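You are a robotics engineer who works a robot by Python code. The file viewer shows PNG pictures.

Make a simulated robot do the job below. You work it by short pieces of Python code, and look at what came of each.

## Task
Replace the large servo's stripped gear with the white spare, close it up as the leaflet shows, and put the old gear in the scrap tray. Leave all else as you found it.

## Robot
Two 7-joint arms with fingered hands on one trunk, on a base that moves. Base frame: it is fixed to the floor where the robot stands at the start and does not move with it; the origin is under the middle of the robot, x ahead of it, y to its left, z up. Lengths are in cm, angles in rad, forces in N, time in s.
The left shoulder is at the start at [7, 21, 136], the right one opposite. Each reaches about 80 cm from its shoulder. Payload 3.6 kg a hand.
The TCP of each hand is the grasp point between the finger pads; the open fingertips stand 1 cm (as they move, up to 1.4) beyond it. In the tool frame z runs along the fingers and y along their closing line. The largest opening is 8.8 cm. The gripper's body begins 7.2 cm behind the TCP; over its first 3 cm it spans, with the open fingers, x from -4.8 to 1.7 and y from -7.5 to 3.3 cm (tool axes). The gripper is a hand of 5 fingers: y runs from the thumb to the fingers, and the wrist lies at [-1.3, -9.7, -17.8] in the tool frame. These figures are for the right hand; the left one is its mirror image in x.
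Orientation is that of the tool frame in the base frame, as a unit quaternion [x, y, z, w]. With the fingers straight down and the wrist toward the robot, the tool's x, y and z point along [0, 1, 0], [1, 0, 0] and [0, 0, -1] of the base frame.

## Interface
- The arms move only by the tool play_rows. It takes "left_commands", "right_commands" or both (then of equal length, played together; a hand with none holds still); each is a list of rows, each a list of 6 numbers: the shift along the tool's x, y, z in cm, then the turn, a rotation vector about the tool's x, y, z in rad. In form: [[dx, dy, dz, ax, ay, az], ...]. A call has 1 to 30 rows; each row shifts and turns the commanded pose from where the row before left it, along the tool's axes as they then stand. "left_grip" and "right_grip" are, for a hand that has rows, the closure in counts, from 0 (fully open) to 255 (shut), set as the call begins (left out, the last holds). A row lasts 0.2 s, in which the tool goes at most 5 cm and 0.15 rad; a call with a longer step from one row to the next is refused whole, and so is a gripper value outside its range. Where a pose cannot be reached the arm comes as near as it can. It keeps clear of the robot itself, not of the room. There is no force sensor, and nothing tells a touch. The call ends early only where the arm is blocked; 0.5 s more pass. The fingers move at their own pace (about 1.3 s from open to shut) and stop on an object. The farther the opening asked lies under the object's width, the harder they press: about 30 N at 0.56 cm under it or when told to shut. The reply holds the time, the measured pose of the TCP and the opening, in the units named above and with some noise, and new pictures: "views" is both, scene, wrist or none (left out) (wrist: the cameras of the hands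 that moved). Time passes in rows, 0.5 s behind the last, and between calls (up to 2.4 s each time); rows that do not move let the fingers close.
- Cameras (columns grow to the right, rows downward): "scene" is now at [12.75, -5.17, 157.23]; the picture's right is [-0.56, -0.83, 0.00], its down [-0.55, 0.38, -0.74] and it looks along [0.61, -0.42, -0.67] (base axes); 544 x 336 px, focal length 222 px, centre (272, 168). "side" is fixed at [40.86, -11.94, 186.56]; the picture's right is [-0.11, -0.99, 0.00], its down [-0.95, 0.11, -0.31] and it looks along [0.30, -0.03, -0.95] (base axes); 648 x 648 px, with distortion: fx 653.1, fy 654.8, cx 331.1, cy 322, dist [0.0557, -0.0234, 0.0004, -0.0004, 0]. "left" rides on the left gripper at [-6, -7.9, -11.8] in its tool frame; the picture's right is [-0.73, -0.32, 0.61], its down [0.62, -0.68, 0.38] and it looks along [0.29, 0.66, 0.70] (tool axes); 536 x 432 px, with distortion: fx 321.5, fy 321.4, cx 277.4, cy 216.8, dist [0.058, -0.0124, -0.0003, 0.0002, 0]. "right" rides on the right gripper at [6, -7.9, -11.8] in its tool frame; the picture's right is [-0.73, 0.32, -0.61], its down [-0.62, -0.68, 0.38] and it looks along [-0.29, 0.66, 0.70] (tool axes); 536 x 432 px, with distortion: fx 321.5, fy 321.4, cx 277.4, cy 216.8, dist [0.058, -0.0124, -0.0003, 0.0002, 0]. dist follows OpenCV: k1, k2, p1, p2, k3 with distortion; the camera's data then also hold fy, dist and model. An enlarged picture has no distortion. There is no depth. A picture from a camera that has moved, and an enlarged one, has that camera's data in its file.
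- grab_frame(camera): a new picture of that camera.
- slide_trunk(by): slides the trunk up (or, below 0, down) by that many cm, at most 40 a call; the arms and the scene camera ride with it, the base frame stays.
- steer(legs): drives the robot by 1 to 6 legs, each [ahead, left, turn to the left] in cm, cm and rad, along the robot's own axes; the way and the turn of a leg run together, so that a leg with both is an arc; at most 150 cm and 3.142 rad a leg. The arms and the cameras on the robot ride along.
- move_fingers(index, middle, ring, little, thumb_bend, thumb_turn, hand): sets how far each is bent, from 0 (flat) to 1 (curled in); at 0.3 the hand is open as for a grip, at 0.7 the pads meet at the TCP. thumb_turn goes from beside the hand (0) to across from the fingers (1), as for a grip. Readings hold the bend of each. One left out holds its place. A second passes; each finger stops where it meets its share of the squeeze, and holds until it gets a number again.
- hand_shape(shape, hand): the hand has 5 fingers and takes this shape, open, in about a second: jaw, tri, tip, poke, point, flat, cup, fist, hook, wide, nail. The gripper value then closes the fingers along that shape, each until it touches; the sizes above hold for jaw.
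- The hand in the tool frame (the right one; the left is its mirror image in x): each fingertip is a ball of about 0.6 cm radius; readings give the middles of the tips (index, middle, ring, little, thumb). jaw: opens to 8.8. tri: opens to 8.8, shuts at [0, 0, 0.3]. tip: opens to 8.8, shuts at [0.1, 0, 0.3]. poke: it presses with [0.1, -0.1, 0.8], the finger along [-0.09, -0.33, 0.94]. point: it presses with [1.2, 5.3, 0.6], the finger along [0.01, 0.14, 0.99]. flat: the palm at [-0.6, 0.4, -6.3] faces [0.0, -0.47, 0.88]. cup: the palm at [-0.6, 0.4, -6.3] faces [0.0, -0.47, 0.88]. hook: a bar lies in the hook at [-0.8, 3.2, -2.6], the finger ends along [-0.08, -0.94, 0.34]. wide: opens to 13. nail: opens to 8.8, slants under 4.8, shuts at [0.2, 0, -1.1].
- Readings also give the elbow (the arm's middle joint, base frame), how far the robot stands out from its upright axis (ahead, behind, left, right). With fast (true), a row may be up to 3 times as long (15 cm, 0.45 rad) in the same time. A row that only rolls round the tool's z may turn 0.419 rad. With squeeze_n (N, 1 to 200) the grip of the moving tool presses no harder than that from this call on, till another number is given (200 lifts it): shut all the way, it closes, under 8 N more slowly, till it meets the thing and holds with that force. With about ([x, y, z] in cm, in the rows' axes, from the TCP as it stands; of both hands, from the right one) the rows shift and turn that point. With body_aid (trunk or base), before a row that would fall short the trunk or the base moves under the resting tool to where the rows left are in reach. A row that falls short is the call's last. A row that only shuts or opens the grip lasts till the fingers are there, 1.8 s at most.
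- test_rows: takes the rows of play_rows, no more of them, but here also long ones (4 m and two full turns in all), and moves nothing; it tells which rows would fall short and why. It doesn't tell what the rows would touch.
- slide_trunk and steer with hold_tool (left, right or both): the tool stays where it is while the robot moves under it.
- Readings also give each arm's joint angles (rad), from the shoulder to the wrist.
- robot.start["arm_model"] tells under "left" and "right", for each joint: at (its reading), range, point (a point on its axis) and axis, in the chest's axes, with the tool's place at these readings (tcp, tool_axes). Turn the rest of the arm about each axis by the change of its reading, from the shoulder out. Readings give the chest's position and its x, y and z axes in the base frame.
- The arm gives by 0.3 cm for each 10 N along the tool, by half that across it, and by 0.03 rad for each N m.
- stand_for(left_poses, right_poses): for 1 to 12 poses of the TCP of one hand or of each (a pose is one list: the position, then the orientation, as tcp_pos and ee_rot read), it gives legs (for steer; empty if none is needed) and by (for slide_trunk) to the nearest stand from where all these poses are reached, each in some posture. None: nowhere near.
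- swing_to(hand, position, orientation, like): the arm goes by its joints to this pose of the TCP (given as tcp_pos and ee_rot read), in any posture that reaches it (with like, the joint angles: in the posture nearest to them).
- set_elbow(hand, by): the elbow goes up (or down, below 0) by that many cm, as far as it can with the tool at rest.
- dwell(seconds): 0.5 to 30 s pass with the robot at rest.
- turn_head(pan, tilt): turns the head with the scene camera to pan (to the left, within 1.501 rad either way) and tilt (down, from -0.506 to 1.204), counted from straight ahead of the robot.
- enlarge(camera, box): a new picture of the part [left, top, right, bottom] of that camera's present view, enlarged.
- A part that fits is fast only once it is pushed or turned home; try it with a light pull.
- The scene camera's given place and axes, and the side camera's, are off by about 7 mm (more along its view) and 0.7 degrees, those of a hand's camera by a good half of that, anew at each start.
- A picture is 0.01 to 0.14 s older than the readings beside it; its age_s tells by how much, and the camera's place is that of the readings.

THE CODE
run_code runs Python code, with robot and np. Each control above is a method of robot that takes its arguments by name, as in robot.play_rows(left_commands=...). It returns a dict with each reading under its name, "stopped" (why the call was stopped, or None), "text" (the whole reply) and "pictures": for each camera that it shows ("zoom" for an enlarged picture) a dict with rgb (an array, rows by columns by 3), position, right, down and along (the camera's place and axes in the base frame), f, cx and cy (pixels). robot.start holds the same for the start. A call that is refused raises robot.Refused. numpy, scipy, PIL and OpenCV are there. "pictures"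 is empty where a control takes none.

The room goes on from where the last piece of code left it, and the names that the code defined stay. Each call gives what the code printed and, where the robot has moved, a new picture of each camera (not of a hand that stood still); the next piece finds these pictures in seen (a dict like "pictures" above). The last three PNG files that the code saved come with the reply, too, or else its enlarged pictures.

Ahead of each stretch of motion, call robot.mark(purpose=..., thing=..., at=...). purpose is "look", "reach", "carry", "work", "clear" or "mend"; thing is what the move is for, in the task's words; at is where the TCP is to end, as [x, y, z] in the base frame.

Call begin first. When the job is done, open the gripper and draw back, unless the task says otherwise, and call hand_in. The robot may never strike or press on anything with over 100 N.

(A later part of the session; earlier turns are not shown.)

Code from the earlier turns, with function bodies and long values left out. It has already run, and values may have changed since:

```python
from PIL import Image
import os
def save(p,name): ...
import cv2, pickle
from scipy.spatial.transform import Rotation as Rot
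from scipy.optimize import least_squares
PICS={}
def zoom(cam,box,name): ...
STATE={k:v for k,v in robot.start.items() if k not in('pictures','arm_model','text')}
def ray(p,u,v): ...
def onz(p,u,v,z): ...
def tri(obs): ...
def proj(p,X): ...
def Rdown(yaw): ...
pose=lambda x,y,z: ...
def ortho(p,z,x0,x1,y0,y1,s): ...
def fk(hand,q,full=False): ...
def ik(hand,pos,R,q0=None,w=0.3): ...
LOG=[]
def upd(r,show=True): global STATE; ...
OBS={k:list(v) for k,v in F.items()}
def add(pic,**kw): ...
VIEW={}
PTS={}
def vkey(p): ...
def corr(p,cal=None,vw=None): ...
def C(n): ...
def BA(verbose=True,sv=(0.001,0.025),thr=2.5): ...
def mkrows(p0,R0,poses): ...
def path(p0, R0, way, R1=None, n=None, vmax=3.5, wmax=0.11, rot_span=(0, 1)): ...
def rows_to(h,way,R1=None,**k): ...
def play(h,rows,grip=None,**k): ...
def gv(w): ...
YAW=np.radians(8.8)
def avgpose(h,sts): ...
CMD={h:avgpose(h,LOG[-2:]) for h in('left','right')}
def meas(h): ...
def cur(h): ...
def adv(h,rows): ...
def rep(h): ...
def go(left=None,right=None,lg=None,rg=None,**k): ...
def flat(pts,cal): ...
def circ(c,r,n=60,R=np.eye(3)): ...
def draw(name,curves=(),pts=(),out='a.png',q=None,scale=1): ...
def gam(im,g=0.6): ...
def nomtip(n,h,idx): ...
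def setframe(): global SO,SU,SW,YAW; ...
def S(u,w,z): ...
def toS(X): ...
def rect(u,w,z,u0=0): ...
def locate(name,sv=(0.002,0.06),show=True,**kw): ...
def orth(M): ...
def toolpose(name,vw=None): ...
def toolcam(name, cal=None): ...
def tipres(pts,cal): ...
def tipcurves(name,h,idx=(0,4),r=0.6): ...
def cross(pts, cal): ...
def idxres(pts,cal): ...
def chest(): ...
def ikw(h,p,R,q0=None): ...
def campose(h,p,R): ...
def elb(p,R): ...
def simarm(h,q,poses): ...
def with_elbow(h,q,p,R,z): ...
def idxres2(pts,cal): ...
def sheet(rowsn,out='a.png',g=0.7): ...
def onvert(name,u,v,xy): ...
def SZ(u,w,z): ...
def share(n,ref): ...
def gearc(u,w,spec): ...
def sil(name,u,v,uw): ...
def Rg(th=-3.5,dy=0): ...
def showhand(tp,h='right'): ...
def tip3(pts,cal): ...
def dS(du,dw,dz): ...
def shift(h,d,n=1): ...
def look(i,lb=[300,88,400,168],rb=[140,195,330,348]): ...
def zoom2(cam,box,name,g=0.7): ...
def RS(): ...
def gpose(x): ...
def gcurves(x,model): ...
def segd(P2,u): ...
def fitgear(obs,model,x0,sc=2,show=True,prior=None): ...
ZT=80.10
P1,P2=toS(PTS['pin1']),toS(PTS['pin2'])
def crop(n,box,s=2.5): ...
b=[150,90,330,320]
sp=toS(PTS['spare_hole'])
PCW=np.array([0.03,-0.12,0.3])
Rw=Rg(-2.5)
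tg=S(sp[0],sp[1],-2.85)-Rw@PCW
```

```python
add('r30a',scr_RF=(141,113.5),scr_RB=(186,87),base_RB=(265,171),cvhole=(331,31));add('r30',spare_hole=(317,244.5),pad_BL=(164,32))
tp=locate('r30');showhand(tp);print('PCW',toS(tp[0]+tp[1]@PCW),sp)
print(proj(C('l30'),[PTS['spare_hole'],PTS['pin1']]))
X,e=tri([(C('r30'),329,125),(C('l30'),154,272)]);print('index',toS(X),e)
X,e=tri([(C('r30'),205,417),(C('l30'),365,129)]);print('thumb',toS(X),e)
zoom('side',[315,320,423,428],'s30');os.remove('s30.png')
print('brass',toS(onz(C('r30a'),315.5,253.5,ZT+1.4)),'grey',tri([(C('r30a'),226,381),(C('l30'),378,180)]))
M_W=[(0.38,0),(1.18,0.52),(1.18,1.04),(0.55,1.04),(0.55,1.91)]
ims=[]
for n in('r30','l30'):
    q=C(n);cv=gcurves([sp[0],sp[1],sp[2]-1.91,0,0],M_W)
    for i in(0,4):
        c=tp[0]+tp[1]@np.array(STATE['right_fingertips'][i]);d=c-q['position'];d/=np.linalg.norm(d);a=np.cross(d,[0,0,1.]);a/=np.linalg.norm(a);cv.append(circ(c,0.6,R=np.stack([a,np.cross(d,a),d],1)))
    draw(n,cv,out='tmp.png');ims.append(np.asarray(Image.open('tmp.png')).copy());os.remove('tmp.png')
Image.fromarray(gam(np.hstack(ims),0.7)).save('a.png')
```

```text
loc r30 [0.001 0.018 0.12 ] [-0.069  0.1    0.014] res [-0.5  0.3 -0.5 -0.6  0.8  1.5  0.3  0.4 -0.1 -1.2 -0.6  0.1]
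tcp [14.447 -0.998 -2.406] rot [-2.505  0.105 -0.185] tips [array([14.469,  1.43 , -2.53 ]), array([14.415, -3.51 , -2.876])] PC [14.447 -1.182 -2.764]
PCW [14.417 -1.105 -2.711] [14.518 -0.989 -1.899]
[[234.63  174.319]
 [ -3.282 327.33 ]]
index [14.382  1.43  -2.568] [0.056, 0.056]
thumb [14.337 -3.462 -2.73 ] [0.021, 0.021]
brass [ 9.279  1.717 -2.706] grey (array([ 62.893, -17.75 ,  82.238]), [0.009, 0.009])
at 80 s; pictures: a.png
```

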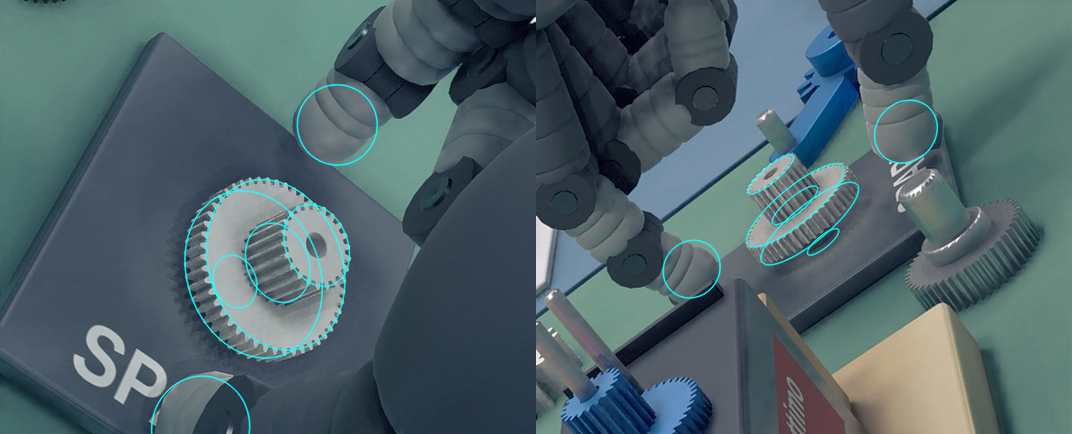

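```python
CMD['right']=tp
r=go(right=shift('right',dS(0.12,0.08,-0.33),2))
r=go(right=[[0]*6],rg=255,squeeze_n=5)
def look2(i,rb,lb):
    zoom('right',rb,'r%d'%i);zoom('left',lb,'l%d'%i);share('l%d'%i,'l8')
look2(31,[190,215,340,336],[340,70,429,142])
sheet([('r31','l31')])
```

```text
right t 80.8 tcp [ 66.74 -22.44  81.73] yaw 8.84 meas-cmd [0.185 0.053 0.26 ] [ 0.038 -0.102 -0.113] w 3.74
   q [-0.232, 0.506, -0.344, 1.714, 0.021, -0.693, 0.579] tips [[-0.03, 2.42, 0.23], [-0.7, -0.41, -4.02], [-2.11, -0.66, -4.73], [-3.07, -0.69, -5.13], [0.01, -2.64, 0.36]] bend [0.52, 0.93, 0.95, 0.96, 0.53, 1.0]
["right joints allow a turn about the tool's z of: [1.222, -0.698]"]
right t 82.8 tcp [ 66.53 -22.48  81.7 ] yaw 8.84 meas-cmd [-0.025  0.013  0.23 ] [ 0.1    0.147 -0.111] w 2.04
   q [-0.232, 0.508, -0.346, 1.716, 0.026, -0.698, 0.578] tips [[0.08, 1.5, 0.31], [-0.72, -0.35, -4.29], [-2.09, -0.55, -4.88], [-3.02, -0.74, -5.42], [-0.02, -1.61, 0.22]] bend [0.61, 0.95, 0.97, 0.98, 0.61, 1.0]
["right joints allow a turn about the tool's z of: [1.222, -0.698]"]
at 83 s; pictures: scene, right, side, a.png
```

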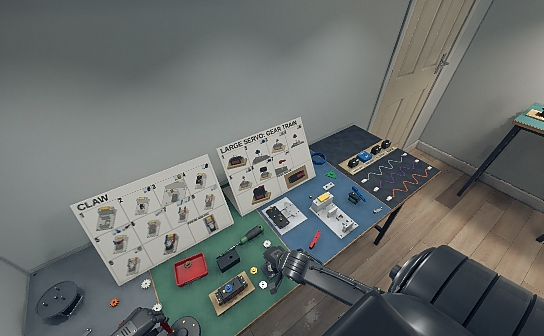

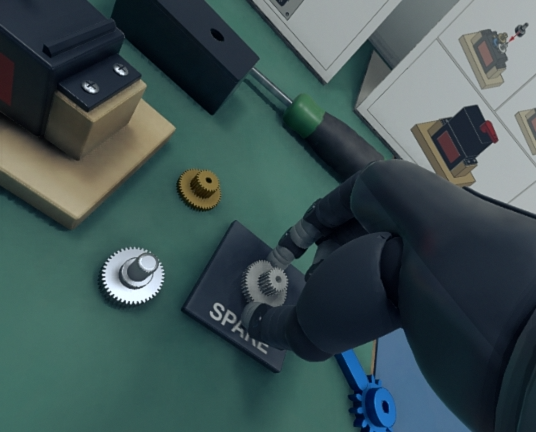

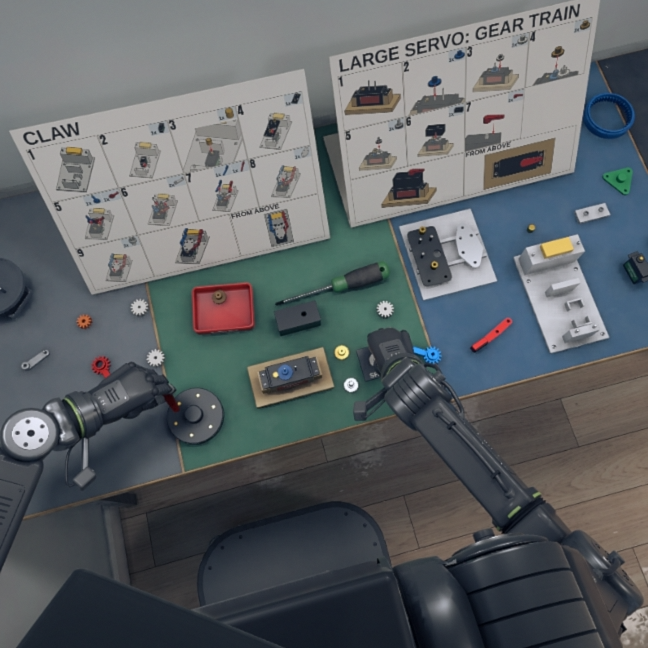

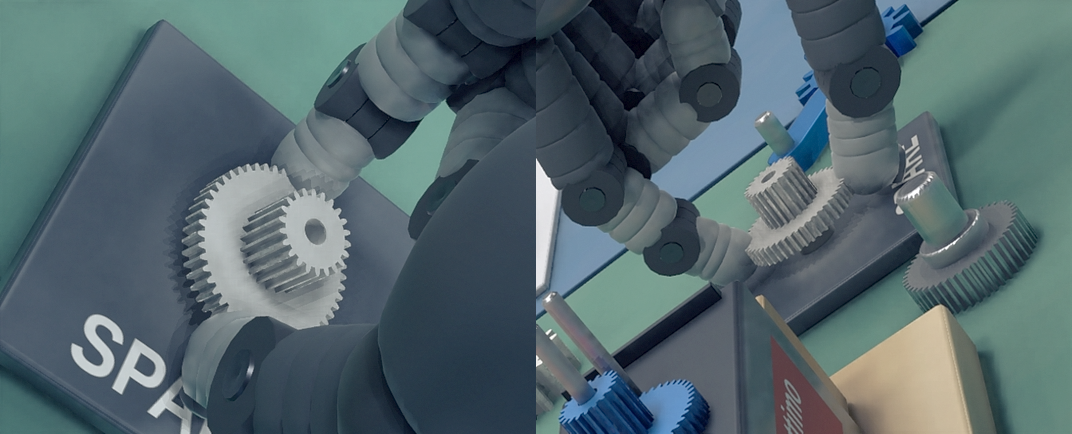

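```python
zoom('right',[20,20,200,300],'r31a');zoom2('left',[352,78,441,150],'l31z')
for n in('l31','l31z'):
    p=robot.grab_frame(camera='left')['pictures']['left']
    for k in('position','right','down','along'): PICS[n][k]=p[k]
print(PICS['l31']['position'],PICS['l8']['position'],STATE['chest position'],STATE['left_tcp_pos'])
```

```text
[51.97 18.32 96.09] [52.08 18.46 96.16] [23.73, -4.04, 136.02] [62.98, 10.38, 88.89]
at 83 s; pictures: r31a.png, l31z.png
```

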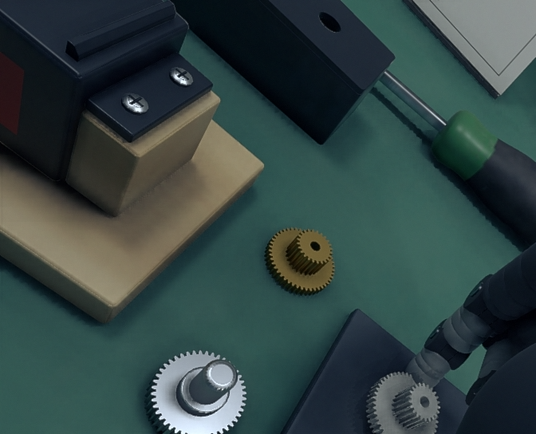

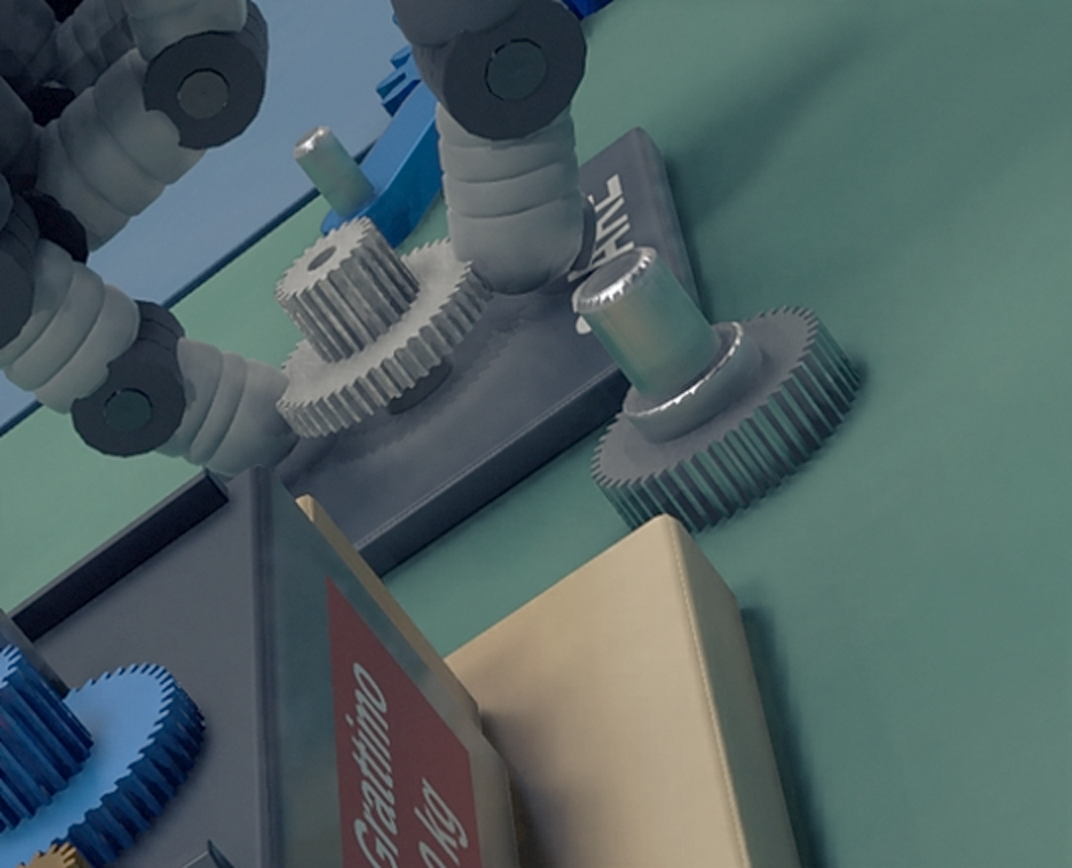

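```python
def gray(p): return cv2.cvtColor(gam(p['rgb'],0.7),cv2.COLOR_RGB2GRAY).astype(np.float32)
def match(A,B,u,v,h=16,s=14,u2=None,v2=None):
    iu,iv=int(round(u)),int(round(v));ju,jv=(iu,iv) if u2 is None else (int(round(u2)),int(round(v2)))
    if min(iu,iv)-h<0 or iu+h>=A.shape[1] or iv+h>=A.shape[0]: return None
    T=A[iv-h:iv+h+1,iu-h:iu+h+1];x0,y0=max(0,ju-h-s),max(0,jv-h-s);W=B[y0:jv+h+s+1,x0:ju+h+s+1]
    if W.shape[0]<=T.shape[0]+2 or W.shape[1]<=T.shape[1]+2: return None
    R=cv2.matchTemplate(W,T,cv2.TM_CCOEFF_NORMED);_,m,_,(a,b)=cv2.minMaxLoc(R)
    if a in(0,R.shape[1]-1) or b in(0,R.shape[0]-1): return None
    da=0.5*(R[b,a-1]-R[b,a+1])/(R[b,a-1]-2*R[b,a]+R[b,a+1]);db=0.5*(R[b-1,a]-R[b+1,a])/(R[b-1,a]-2*R[b,a]+R[b+1,a])
    return u-iu+x0+a+da+h,v-iv+y0+b+db+h,m
LREF=[('l8a',[340,225,520,370],['dot','dot2','dot3','dot4','dot5','dot6']),('l8b',[335,115,445,240],['scr_LB','scr_LF','base_LB','base_LF','base_RF']),('l23',[305,92,394,164],['mot']),('l14s',[352,78,441,150],['pad_FR','bpin'])]
def leftfix(names,tag):
    # locate the waiting left camera by matching reference patches; gives the pictures in names that pose
    ob=[];ref=None
    for rn,box,keys in LREF:
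        p=robot.enlarge(camera='left',box=box)['pictures']['zoom'];p=dict(p);p['cam']='left';ref=ref or p
        A,B=gray(PICS[rn]),gray(p)
        for k in keys:
            uv=proj(C(rn),PTS[k])[0];m=match(A,B,*uv)
            if m and m[2]>0.85: ob.append((p,PTS[k],m[0],m[1],k))
    base={k:PICS['l8'][k] for k in('position','right','down','along')};v0=VIEW[vkey(PICS['l8'])]
    def f(x): return np.concatenate([(proj(corr({**pp,**base},None,x),X)[0]-[u,v])/0.4 for pp,X,u,v,k in ob]+[(x-v0)[:3]/0.003,(x-v0)[3:]/0.1])
    s=least_squares(f,v0,loss='soft_l1',f_scale=2)
    q=corr({**ref,**base},np.zeros(6),s.x)
    for n in names:
        for k in base: PICS[n][k]=q[k]
        VIEW[vkey(PICS[n])]=np.zeros(6)
    print('leftfix',len(ob),'moved',np.degrees((s.x-v0)[:3]),(s.x-v0)[3:],'res px',(np.abs(s.fun[:-6]).max()*0.4).round(2))
leftfix(['l31','l31z'],31)
add('r31a',scr_RF=(135.5,102),scr_RB=(182,75.5),base_RB=(264,165),cvhole=(329.5,22));add('r31',pad_BL=(163,19))
tp=locate('r31');showhand(tp);print('PCW',toS(tp[0]+tp[1]@PCW),sp)
print('hole',(lambda t:(toS(t[0]),t[1]))(tri([(C('r31'),316,231.5),(C('l31z'),161,129.5)])))
ims=[]
for n in('r31','l31z'):
    q=C(n);cv=gcurves([sp[0],sp[1],sp[2]-1.91,0,0],M_W)
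    for i in(0,4):
        c=tp[0]+tp[1]@np.array(STATE['right_fingertips'][i]);d=c-q['position'];d/=np.linalg.norm(d);a=np.cross(d,[0,0,1.]);a/=np.linalg.norm(a);cv.append(circ(c,0.6,R=np.stack([a,np.cross(d,a),d],1)))
    draw(n,cv,out='tmp.png');ims.append(np.asarray(Image.open('tmp.png')).copy());os.remove('tmp.png')
Image.fromarray(gam(np.hstack(ims),0.7)).save('a.png')
```

```text
leftfix 13 moved [-0.008  0.007  0.065] [-0.092 -0.054 -0.001] res px 2.41
loc r31 [0.006 0.053 0.034] [-0.097  0.067 -0.046] res [-0.6  0.3 -0.7 -0.2  0.3  0.1  0.  -0.3  0.6  0.6]
tcp [14.616 -0.979 -2.615] rot [-2.204  0.162 -0.228] tips [array([14.529,  0.531, -2.867]), array([14.642, -2.58 , -2.897])] PC [14.616 -1.166 -2.972]
PCW [14.586 -1.088 -2.919] [14.518 -0.989 -1.899]
hole (array([14.479, -0.977, -1.894]), [0.009, 0.009])
at 83 s; pictures: a.png
```

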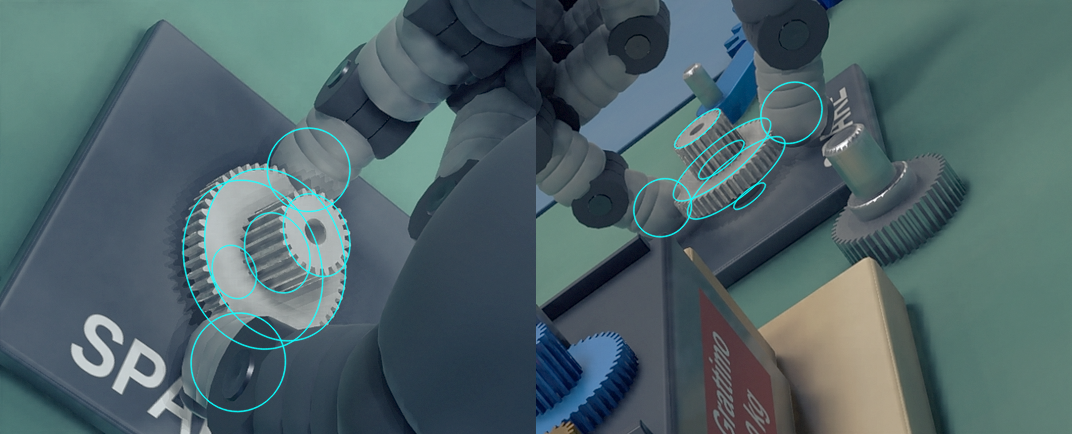

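```python
CMD['right']=tp
robot.mark(purpose='reach',thing='white spare gear',at=list(tp[0]+[0,0,-0.17]))
r=go(right=[[0]*6]*2+shift('right',dS(-0.07,0.04,-0.18),2),rg=gv(3.0))
r=go(right=[[0]*6],rg=255,squeeze_n=5)
zoom('right',[190,215,340,336],'r32');zoom('right',[20,20,200,300],'r32a');zoom('left',[352,78,441,150],'l32');leftfix(['l32'],32)
def follow(new,old,keys):
    A,B=gray(PICS[old]),gray(PICS[new])
    for k in keys:
        o=[x for x in OBS[k] if x[0]==old]
        if o:
            m=match(A,B,o[0][1],o[0][2],h=12,s=25)
            if m and m[2]>0.8: add(new,**{k:m[:2]})
            else: print('lost',k,m)
follow('r32a','r31a',['scr_RF','scr_RB','base_RB','cvhole']);follow('r32','r31',['pad_BL'])
tp=locate('r32');showhand(tp)
def overlay(names,cv0,tp=None,h='right'):
    ims=[]
    for n in names:
        q=C(n);cv=list(cv0)
        for i in((0,4) if tp is not None else ()):
            c=tp[0]+tp[1]@np.array(STATE[h+'_fingertips'][i]);d=c-q['position'];d/=np.linalg.norm(d);a=np.cross(d,[0,0,1.]);a/=np.linalg.norm(a);cv.append(circ(c,0.6,R=np.stack([a,np.cross(d,a),d],1)))
        draw(n,cv,out='tmp.png');ims.append(np.asarray(Image.open('tmp.png')).copy());os.remove('tmp.png')
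        if os.path.exists(n+'.png'): os.remove(n+'.png')
    Image.fromarray(gam(np.hstack(ims),0.7)).save('a.png')
os.remove('r32a.png');overlay(['r32','l32'],gcurves([sp[0],sp[1],sp[2]-1.91,0,0],M_W),tp)
```

```text
right t 85.0 tcp [ 66.86 -22.5   81.52] yaw 8.85 meas-cmd [ 0.329 -0.024  0.109] [-0.071 -0.172 -0.158] w 2.91
   q [-0.225, 0.506, -0.347, 1.709, 0.028, -0.698, 0.576] tips [[0.01, 2.03, 0.27], [-0.72, -0.35, -4.29], [-2.09, -0.55, -4.88], [-3.02, -0.74, -5.42], [-0.06, -2.12, 0.16]] bend [0.57, 0.95, 0.97, 0.98, 0.57, 1.0]
["right joints allow a turn about the tool's z of: [1.047, -0.698]"]
right t 86.5 tcp [ 66.68 -22.48  81.59] yaw 8.92 meas-cmd [ 0.149 -0.004  0.179] [-0.085 -0.009 -0.083] w 2.1
   q [-0.227, 0.506, -0.349, 1.71, 0.028, -0.7, 0.576] tips [[-0.04, 1.47, 0.27], [-0.74, -0.29, -4.49], [-2.12, -0.58, -5.08], [-3.05, -0.68, -5.64], [-0.12, -1.82, 0.18]] bend [0.62, 0.97, 0.98, 0.99, 0.6, 1.0]
["right joints allow a turn about the tool's z of: [1.047, -0.698]"]
leftfix 13 moved [-0.015  0.001  0.069] [-0.124 -0.03   0.014] res px 2.39
loc r32 [0.045 0.007 0.059] [-0.015  0.094 -0.046] res [-0.3  0.4 -0.3 -0.   0.4  0.2 -0.3 -0.6  0.4  0.2]
tcp [14.517 -0.894 -2.644] rot [-2.151  0.165 -0.197] tips [array([14.552,  0.586, -2.858]), array([14.643, -2.705, -2.892])] PC [14.517 -1.08  -3.001]
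at 86 s; pictures: scene, side, a.png
```

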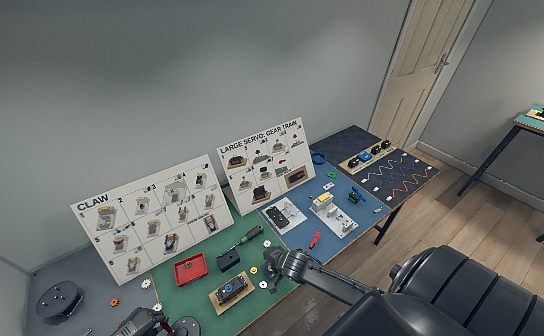

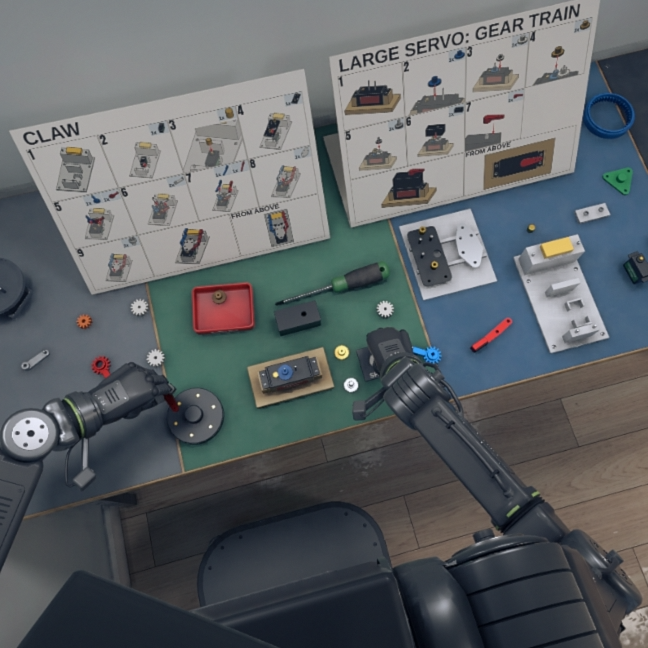

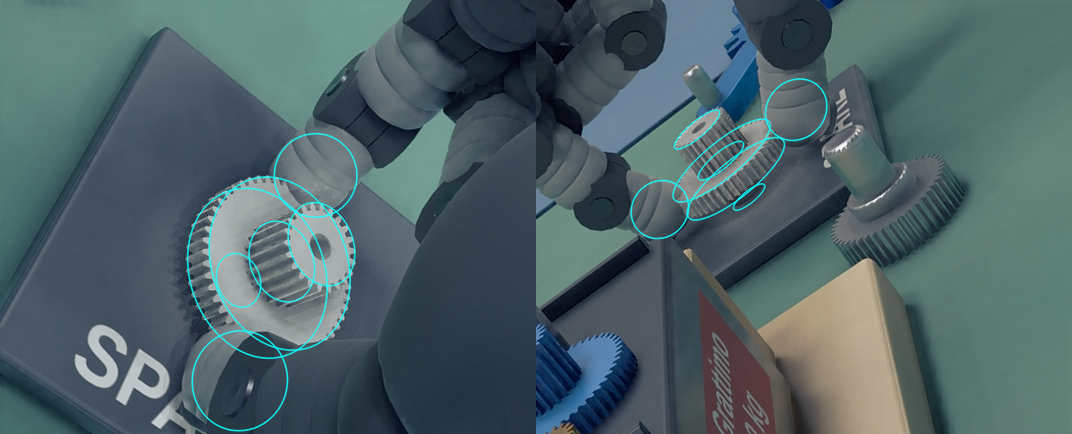

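```python
CMD['right']=(tp[0]+[0,0,-0.27],Rw)
robot.mark(purpose='carry',thing='white spare gear',at=list(S(P2[0],0.1,1.7)))
r=go(right=shift('right',[0,0,1.8],5))
zoom2('right',[215,235,315,316],'r33');zoom('right',[0,20,200,300],'r33a');zoom2('left',[335,62,424,134],'l33');leftfix(['l33'],33)
for k in['scr_RF','scr_RB','base_RB','cvhole']: print(k,proj(C('r33a'),PTS[k]))
```

```text
right t 87.9 tcp [ 66.73 -22.5   82.95] yaw 8.92 meas-cmd [ 0.158 -0.06  -0.142] [0.037 0.146 0.148] w 1.95
   q [-0.244, 0.522, -0.335, 1.775, 0.035, -0.74, 0.578] tips [[-0.04, 1.47, 0.27], [-0.74, -0.3, -4.83], [-2.06, -0.38, -5.34], [-3.09, -0.5, -5.79], [-0.03, -1.85, 0.3]] bend [0.62, 1.0, 1.0, 1.0, 0.6, 1.0]
["right joints allow a turn about the tool's z of: [1.222, -0.873]"]
leftfix 12 moved [0.011 0.077 0.074] [-0.024 -0.064  0.013] res px 2.19
scr_RF [[117.395 148.656]]
scr_RB [[162.108 119.587]]
base_RB [[245.775 193.609]]
cvhole [[310.347  54.38 ]]
at 88 s; pictures: scene, right, side, r33.png, r33a.png, l33.png
```

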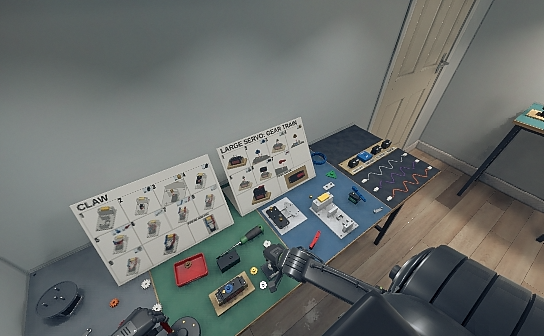

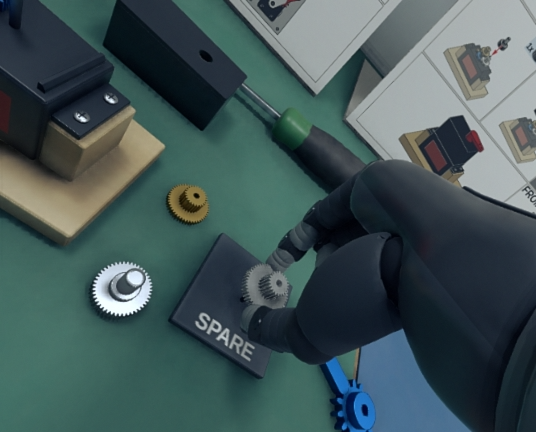

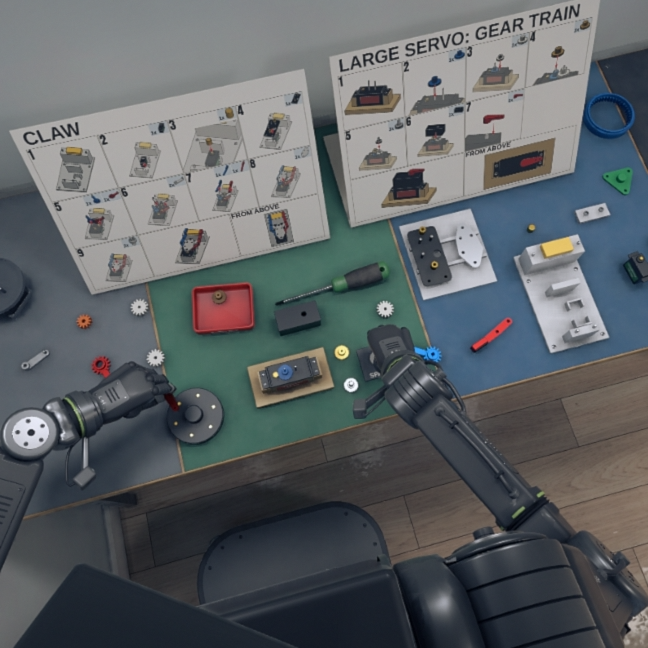

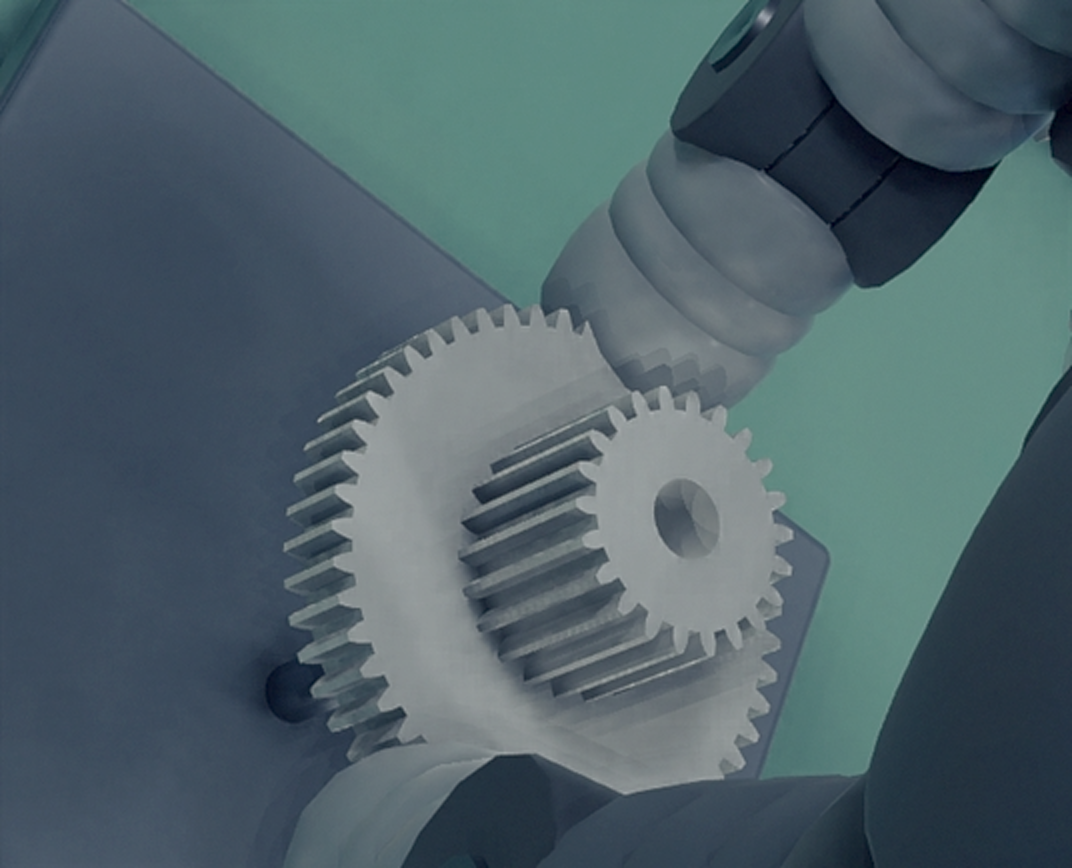

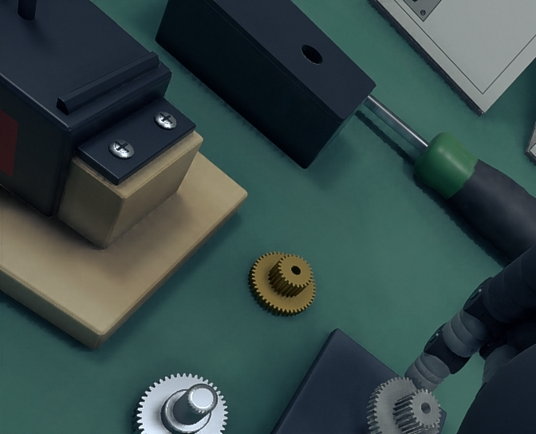

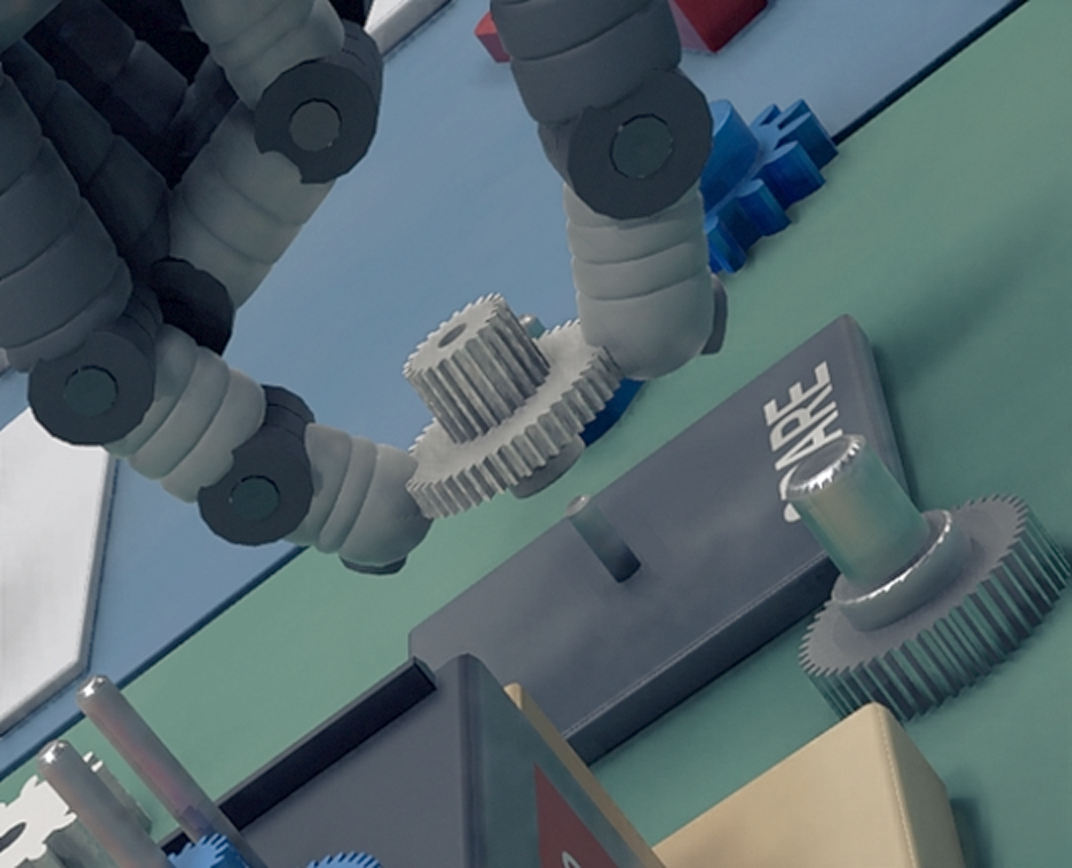

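```python
tp=locate('r33a',scr_RF=(122.5,148.5),scr_RB=(166.5,120),base_RB=(248,194),cvhole=(312,54));showhand(tp)
x=fitgear({'r33':{1:[(357,373),(320,418),(296,478),(285,546),(290,622),(312,692),(348,755)],2:[(537,305),(482,310),(430,333),(366,395),(343,455),(334,527),(350,638),(400,738),(778,682),(745,756)],4:[(638,393),(591,433),(578,503),(597,573),(678,655),(741,645),(793,537),(772,462),(724,407)],('c',1.91):(687,519)},
 'l33':{0:[(516,496),(556,478),(584,447)],1:[(430,517),(495,495),(580,430),(620,378)],2:[(407,485),(470,462),(560,398),(600,350)],4:[(404,370),(450,352),(497,294)],('c',1.91):(453,334)}},M_W,[14.5,-1,-2.4,0,0])
def inhand(x,tp):
    c,R=gpose(x);return tp[1].T@(c-tp[0]),tp[1].T@R[:,2]
GH=inhand(x,tp);print(GH)
```

```text
loc r33a [0.015 0.032 0.002] [-0.071  0.044 -0.009] res [-0.6  0.2 -0.5 -0.2  0.5 -0.5  0.6  0.6]
tcp [14.504 -0.863 -1.207] rot [-2.346  0.16  -0.147] tips [array([14.54 ,  0.617, -1.417]), array([14.538, -2.699, -1.583])] PC [14.504 -1.049 -1.565]
bottom [14.441 -0.964 -2.268] lean deg [-1.715 -4.093] sd [0.01  0.014 0.013] [0.379 0.441] res [ 2.4  1.5 -0.4 -0.9 -0.5 -0.3  0.5 -0.6  0.6  1.8  5.   4.3  3.8  4.5  5.7  1.6  2.3  0.4  0.2 -1.3 -1.1  6.   5.3  3.3  2.   1.5 -2.1 -1.7 -0.5 -2.8  3.
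  1.1 -1.8 -3.3 -2.5  4.1  1.6  2.1  2.8  2.3  0.3 -0.7 -0.6 -2.3 -0.1 -0.4]
(array([ 0.061, -0.144,  1.055]), array([ 0.033, -0.03 , -0.999]))
at 88 s; pictures: a.png
```

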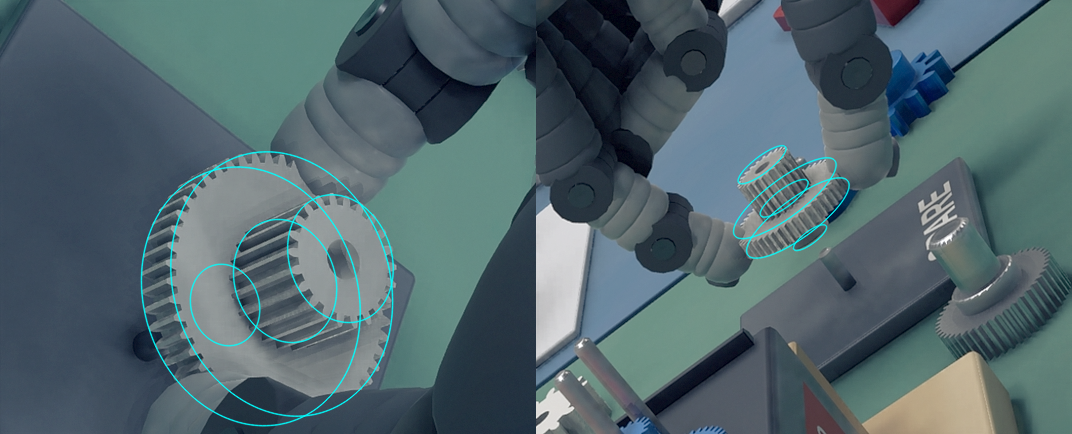

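```python
def fitgear2(obs,mk,d0,ds,x0,sc=2,show=True):
    Q={n:C(n) for n in obs};d0=np.array(d0);ds=np.array(ds)
    def f(y):
        x=y[:5];model=mk(y[5:]);cv=gcurves(x,model);c,R=gpose(x);out=[]
        for n,o in obs.items():
            for k,pp in o.items():
                if isinstance(k,tuple): out+=list(proj(Q[n],c+R[:,2]*model[k[1]][1]+(R[:,2]*k[2] if len(k)>2 else 0))[0]-np.array(pp)/sc)
                else:
                    P2_=proj(Q[n],cv[k]);out+=[segd(P2_,np.array(u)/sc) for u in pp]
        return np.r_[out,x[3:]/0.2,(y[5:]-d0)/ds]
    s=least_squares(f,np.r_[x0,d0],loss='soft_l1',f_scale=1.5);y=s.x;x=y[:5];sd=np.sqrt(np.diag(np.linalg.pinv(s.jac.T@s.jac)))
    print('bottom',x[:3],'lean deg',np.degrees(x[3:]),'sd',sd[:3],np.degrees(sd[3:5]),'dims',y[5:],'\nres',s.fun.round(1))
    if show: overlay(list(obs),gcurves(x,mk(y[5:])))
    return x,y[5:]
mkW=lambda d:[(d[0],0),(d[1],d[3]),(d[1],d[4]),(d[2],d[4]),(d[2],d[5])]
O33={'r33':{1:[(357,373),(320,418),(296,478),(285,546),(290,622),(312,692),(348,755)],2:[(537,305),(482,310),(430,333),(366,395),(343,455),(334,527),(350,638),(400,738),(778,682),(745,756)],3:[(490,468),(463,522),(464,593),(497,656),(552,694)],4:[(638,393),(591,433),(578,503),(597,573),(678,655),(741,645),(793,537),(772,462),(724,407)],('c',4):(687,519)},
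 'l33':{0:[(516,496),(556,478),(584,447)],1:[(430,517),(495,495),(580,430),(620,378)],2:[(407,485),(470,462),(560,398),(600,350)],4:[(404,370),(450,352),(497,294)],('c',4):(453,334)}}
x,DW=fitgear2(O33,mkW,[0.38,1.2,0.56,0.52,1.04,1.91],[0.05,0.05,0.05,0.05,0.05,0.03],x)
GH=inhand(x,tp);print(GH)
```

```text
bottom [14.444 -1.001 -2.251] lean deg [-0.404 -2.291] sd [0.008 0.01  0.027] [0.311 0.385] dims [0.397 1.224 0.578 0.54  0.949 1.853] 
res [ 0.7  0.7 -0.3 -0.2  0.2 -0.  -0.3 -0.3 -0.6 -0.8  1.4  0.4 -0.3 -0.2 -0.2  1.3 -0.9 -0.6 -0.5  0.5  0.4  0.1 -0.2  0.7 -0.2 -0.8  2.1 -0.5  0.1  0.2  0.3
  0.2  0.1  0.3 -1.8  0.2  0.8  0.3 -0.2 -1.  -0.  -1.4  0.3  0.6 -0.3 -0.7 -1.1 -0.7 -0.9 -0.  -0.2  0.3  0.5  0.4  0.4 -1.8 -1.9]
(array([ 0.058, -0.18 ,  1.037]), array([ 0.01 ,  0.001, -1.   ]))
at 88 s; pictures: a.png
```

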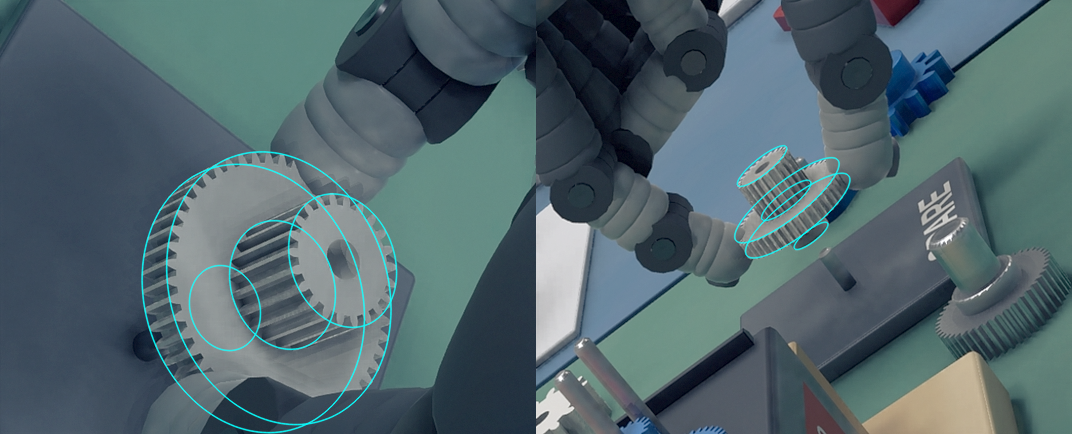

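```python
M_W=mkW(DW)
def aim(GH,X,Rnear):
    a=Rnear@GH[1];v=np.cross(a,[0,0,1.]);R=Rot.from_rotvec(v/max(np.linalg.norm(v),1e-12)*np.arcsin(min(1,np.linalg.norm(v)))).as_matrix()@Rnear
    return X-R@GH[0],R
CMD['right']=tp;p0,R0=tp
tg,Rt=aim(GH,S(P2[0],P2[1],P2[2]+0.45),Rdown(YAW));print(toS(tg))
way=[p0+[0,0,3],S(6,-0.2,5.6),tg+[0,0,1.3],tg]
print([toS(p).round(1).tolist() for p,R in path(p0,R0,way,Rt,n=14)])
r=go(right=rows_to('right',way,Rt,n=14))
def look3(i,lb=[292,72,381,144],rb=[200,245,300,326]):
    zoom('right',[90,190,330,384],'r%da'%i);zoom2('right',rb,'r%d'%i);zoom2('left',lb,'l%d'%i);leftfix(['l%d'%i],i)
look3(34)
```

```text
[1.176 0.172 4.474]
[[14.5, -0.9, -0.9], [14.5, -0.9, -0.2], [14.4, -0.9, 0.9], [13.6, -0.8, 2.0], [12.2, -0.7, 2.8], [10.5, -0.6, 3.6], [8.8, -0.4, 4.3], [7.1, -0.3, 5.0], [5.3, -0.1, 5.5], [3.7, -0.0, 5.7], [2.3, 0.1, 5.7], [1.3, 0.2, 5.4], [1.2, 0.2, 4.7], [1.2, 0.2, 4.5]]
right t 91.1 tcp [65.73 -9.18 88.58] yaw 8.76 meas-cmd [ 0.141 -0.087 -0.1  ] [-0.072 -0.155 -0.016] w 1.95
   q [-0.113, 0.278, -0.518, 1.92, -0.178, -1.129, 0.634] tips [[-0.04, 1.47, 0.27], [-0.74, -0.3, -4.83], [-2.06, -0.38, -5.34], [-3.09, -0.5, -5.79], [-0.03, -1.64, 0.27]] bend [0.62, 1.0, 1.0, 1.0, 0.6, 1.0]
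["right joints allow a turn about the tool's z of: [0.698, -4.363]"]
leftfix 13 moved [-0.003  0.02   0.062] [-0.053 -0.036 -0.021] res px 2.22
at 91 s; pictures: scene, right, side, r34a.png, r34.png, l34.png
```

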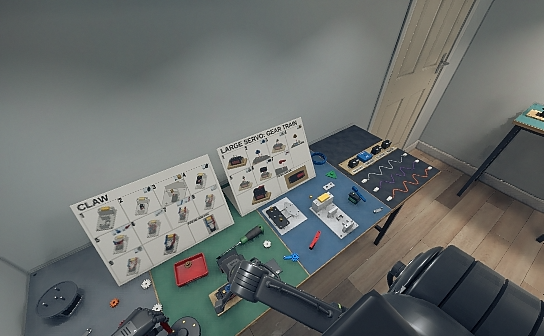

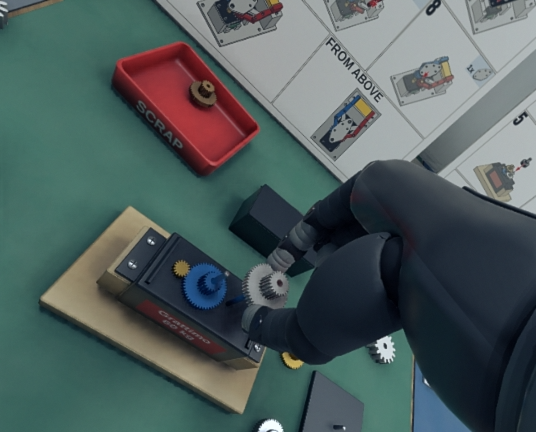

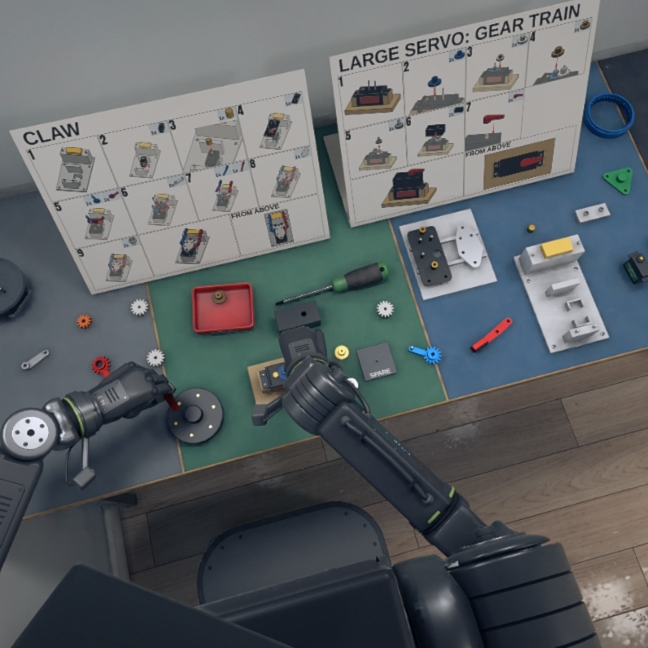

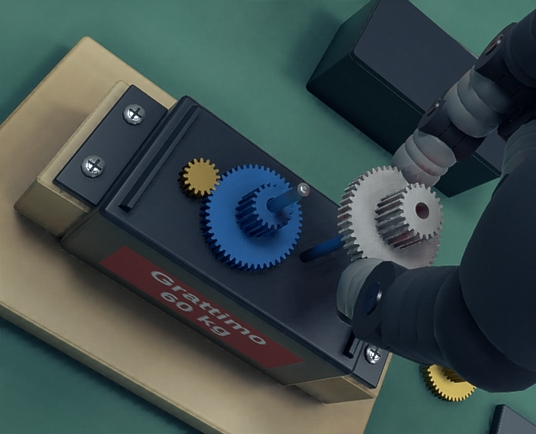

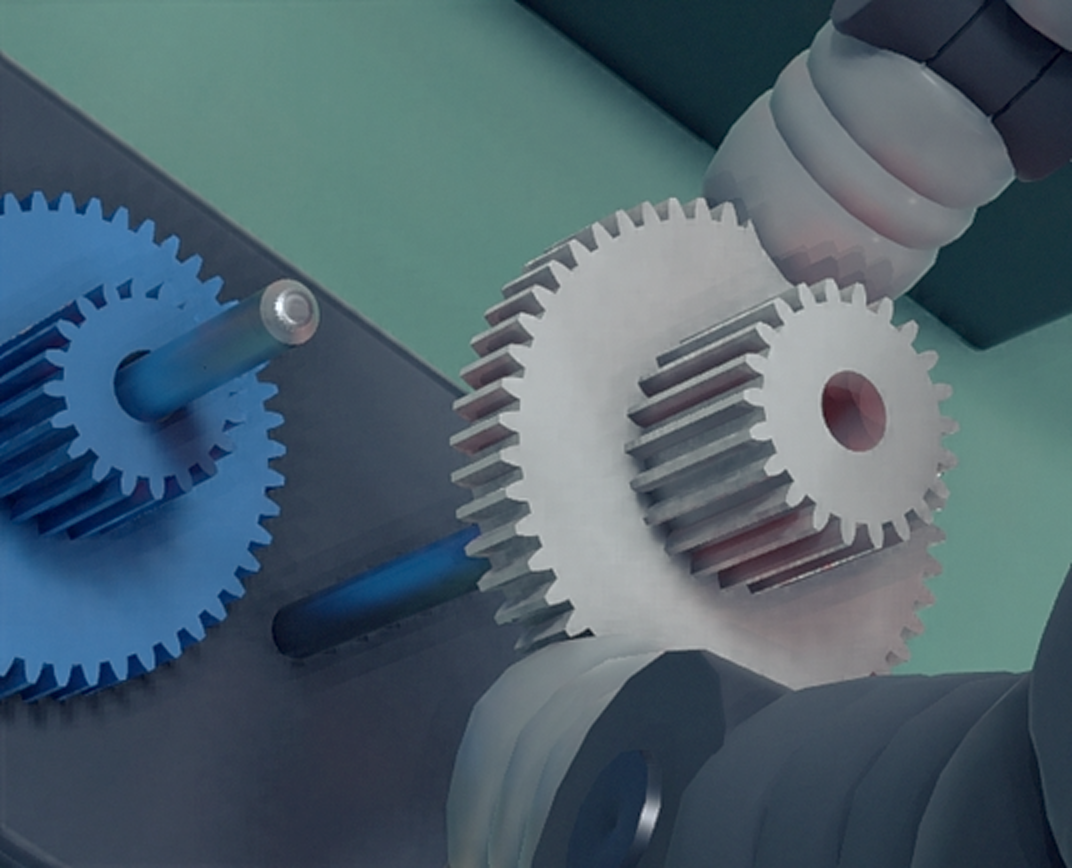

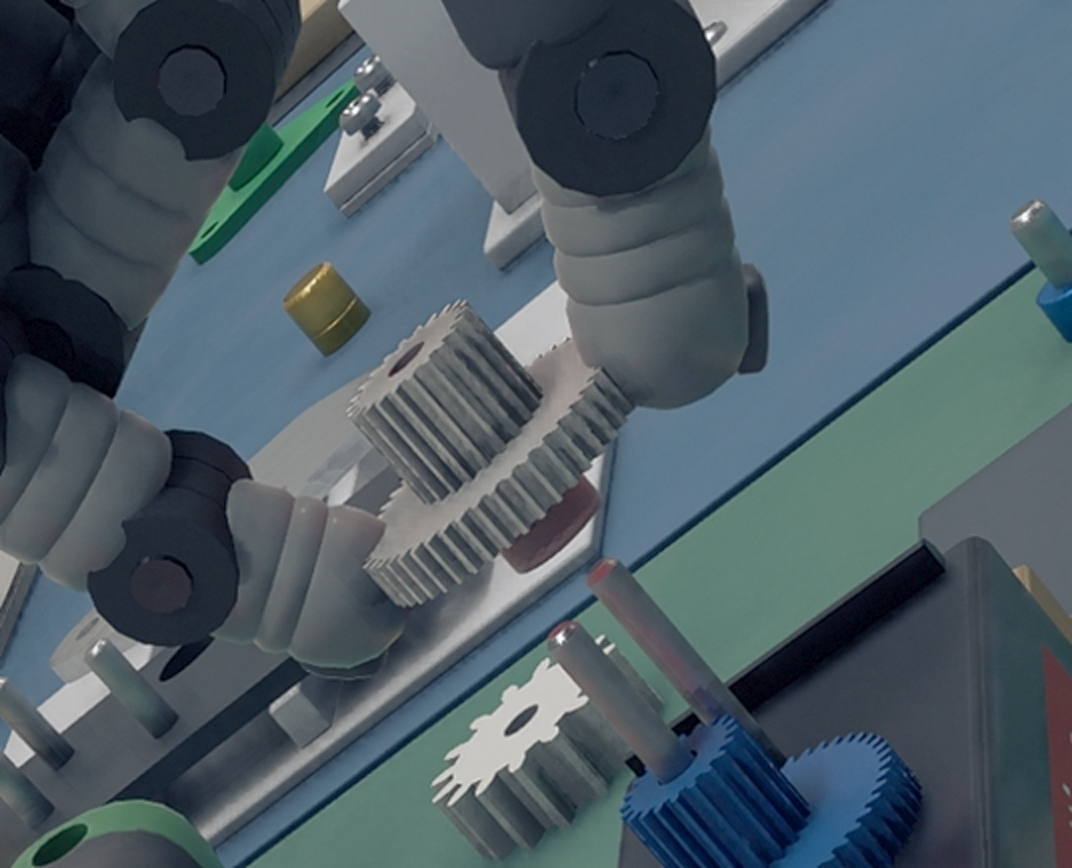

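```python
add('r34a',scr_LB=(134,113.5),scr_LF=(93.5,166),scr_RF=(373,353.5),base_LB=(86,37));add('r34',pin1=(147,155))
tp=locate('r34');showhand(tp)
print('left check',proj(C('l34'),[PTS['pin1'],PTS['pin2']])*2,'seen (564,631),(602,568)')
print('right check pin2 foot',proj(C('r34'),[S(P2[0],P2[1],0.53),S(P2[0],P2[1],2.2)])*2)
O34={'r34':{1:[(525,266),(486,311),(462,371),(451,441),(456,515),(478,586),(514,647)],2:[(703,198),(648,204),(596,227),(535,288),(510,348),(500,420),(517,531),(566,632),(946,537),(912,649)],3:[(657,360),(628,414),(630,487),(665,549),(719,587)],4:[(803,285),(758,326),(745,395),(764,467),(845,545),(909,537),(959,428),(938,352),(891,299)],('c',4):(854,411)},
 'l34':{0:[(504,555),(520,573),(565,548),(598,503)],1:[(405,606),(470,575),(560,500),(634,408)],2:[(364,566),(440,530),(520,465),(597,368)],4:[(348,412),(405,378),(462,301)],('c',4):(405,358)}}
x,_=fitgear2(O34,mkW,DW,[0.01]*6,[1.1,0,3.4,0,0]);print('pin',P2,inhand(x,tp))
```

```text
loc r34 [ 0.005 -0.082 -0.037] [-0.007  0.014 -0.039] res [ 1.4  0.   0.6 -0.   0.9  0.2  0.4 -1.5 -1.4  0.3]
tcp [1.263 0.249 4.428] rot [-0.257  0.506  0.046] tips [array([1.302, 1.72 , 4.164]), array([ 1.289, -1.39 ,  4.151])] PC [1.26  0.05  4.077]
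left check [[560.399 635.808]
 [598.662 567.626]] seen (564,631),(602,568)
right check pin2 foot [[291.111 636.158]
 [457.078 568.121]]
bottom [1.251 0.128 3.343] lean deg [-0.223 -0.062] sd [0.006 0.009 0.008] [0.252 0.314] dims [0.395 1.227 0.581 0.53  0.942 1.854] 
res [ 0.4  0.9 -0.1 -0.1  0.4  0.4 -0.3  0.1 -0.8 -1.   0.3  0.1 -0.1 -0.4  0.5 -0.2 -0.3 -0.7 -0.   0.6 -0.2  0.1  0.1  0.2 -0.5 -0.5  1.2 -0.2 -0.1  0.6  0.6
 -0.1  0.1  8.2 -0.9 -0.2 -0.1  0.7  0.1 -0.  -0.   0.5 -0.2  0.6 -0.6 -0.7  0.4 -0.5 -1.1 -1.  -0.  -0.  -0.1  0.4  0.3 -1.1 -0.7  0.2]
pin [ 1.108 -0.007  2.988] (array([ 0.003, -0.126,  1.085]), array([ 0.013,  0.003, -1.   ]))
at 91 s; pictures: a.png
```

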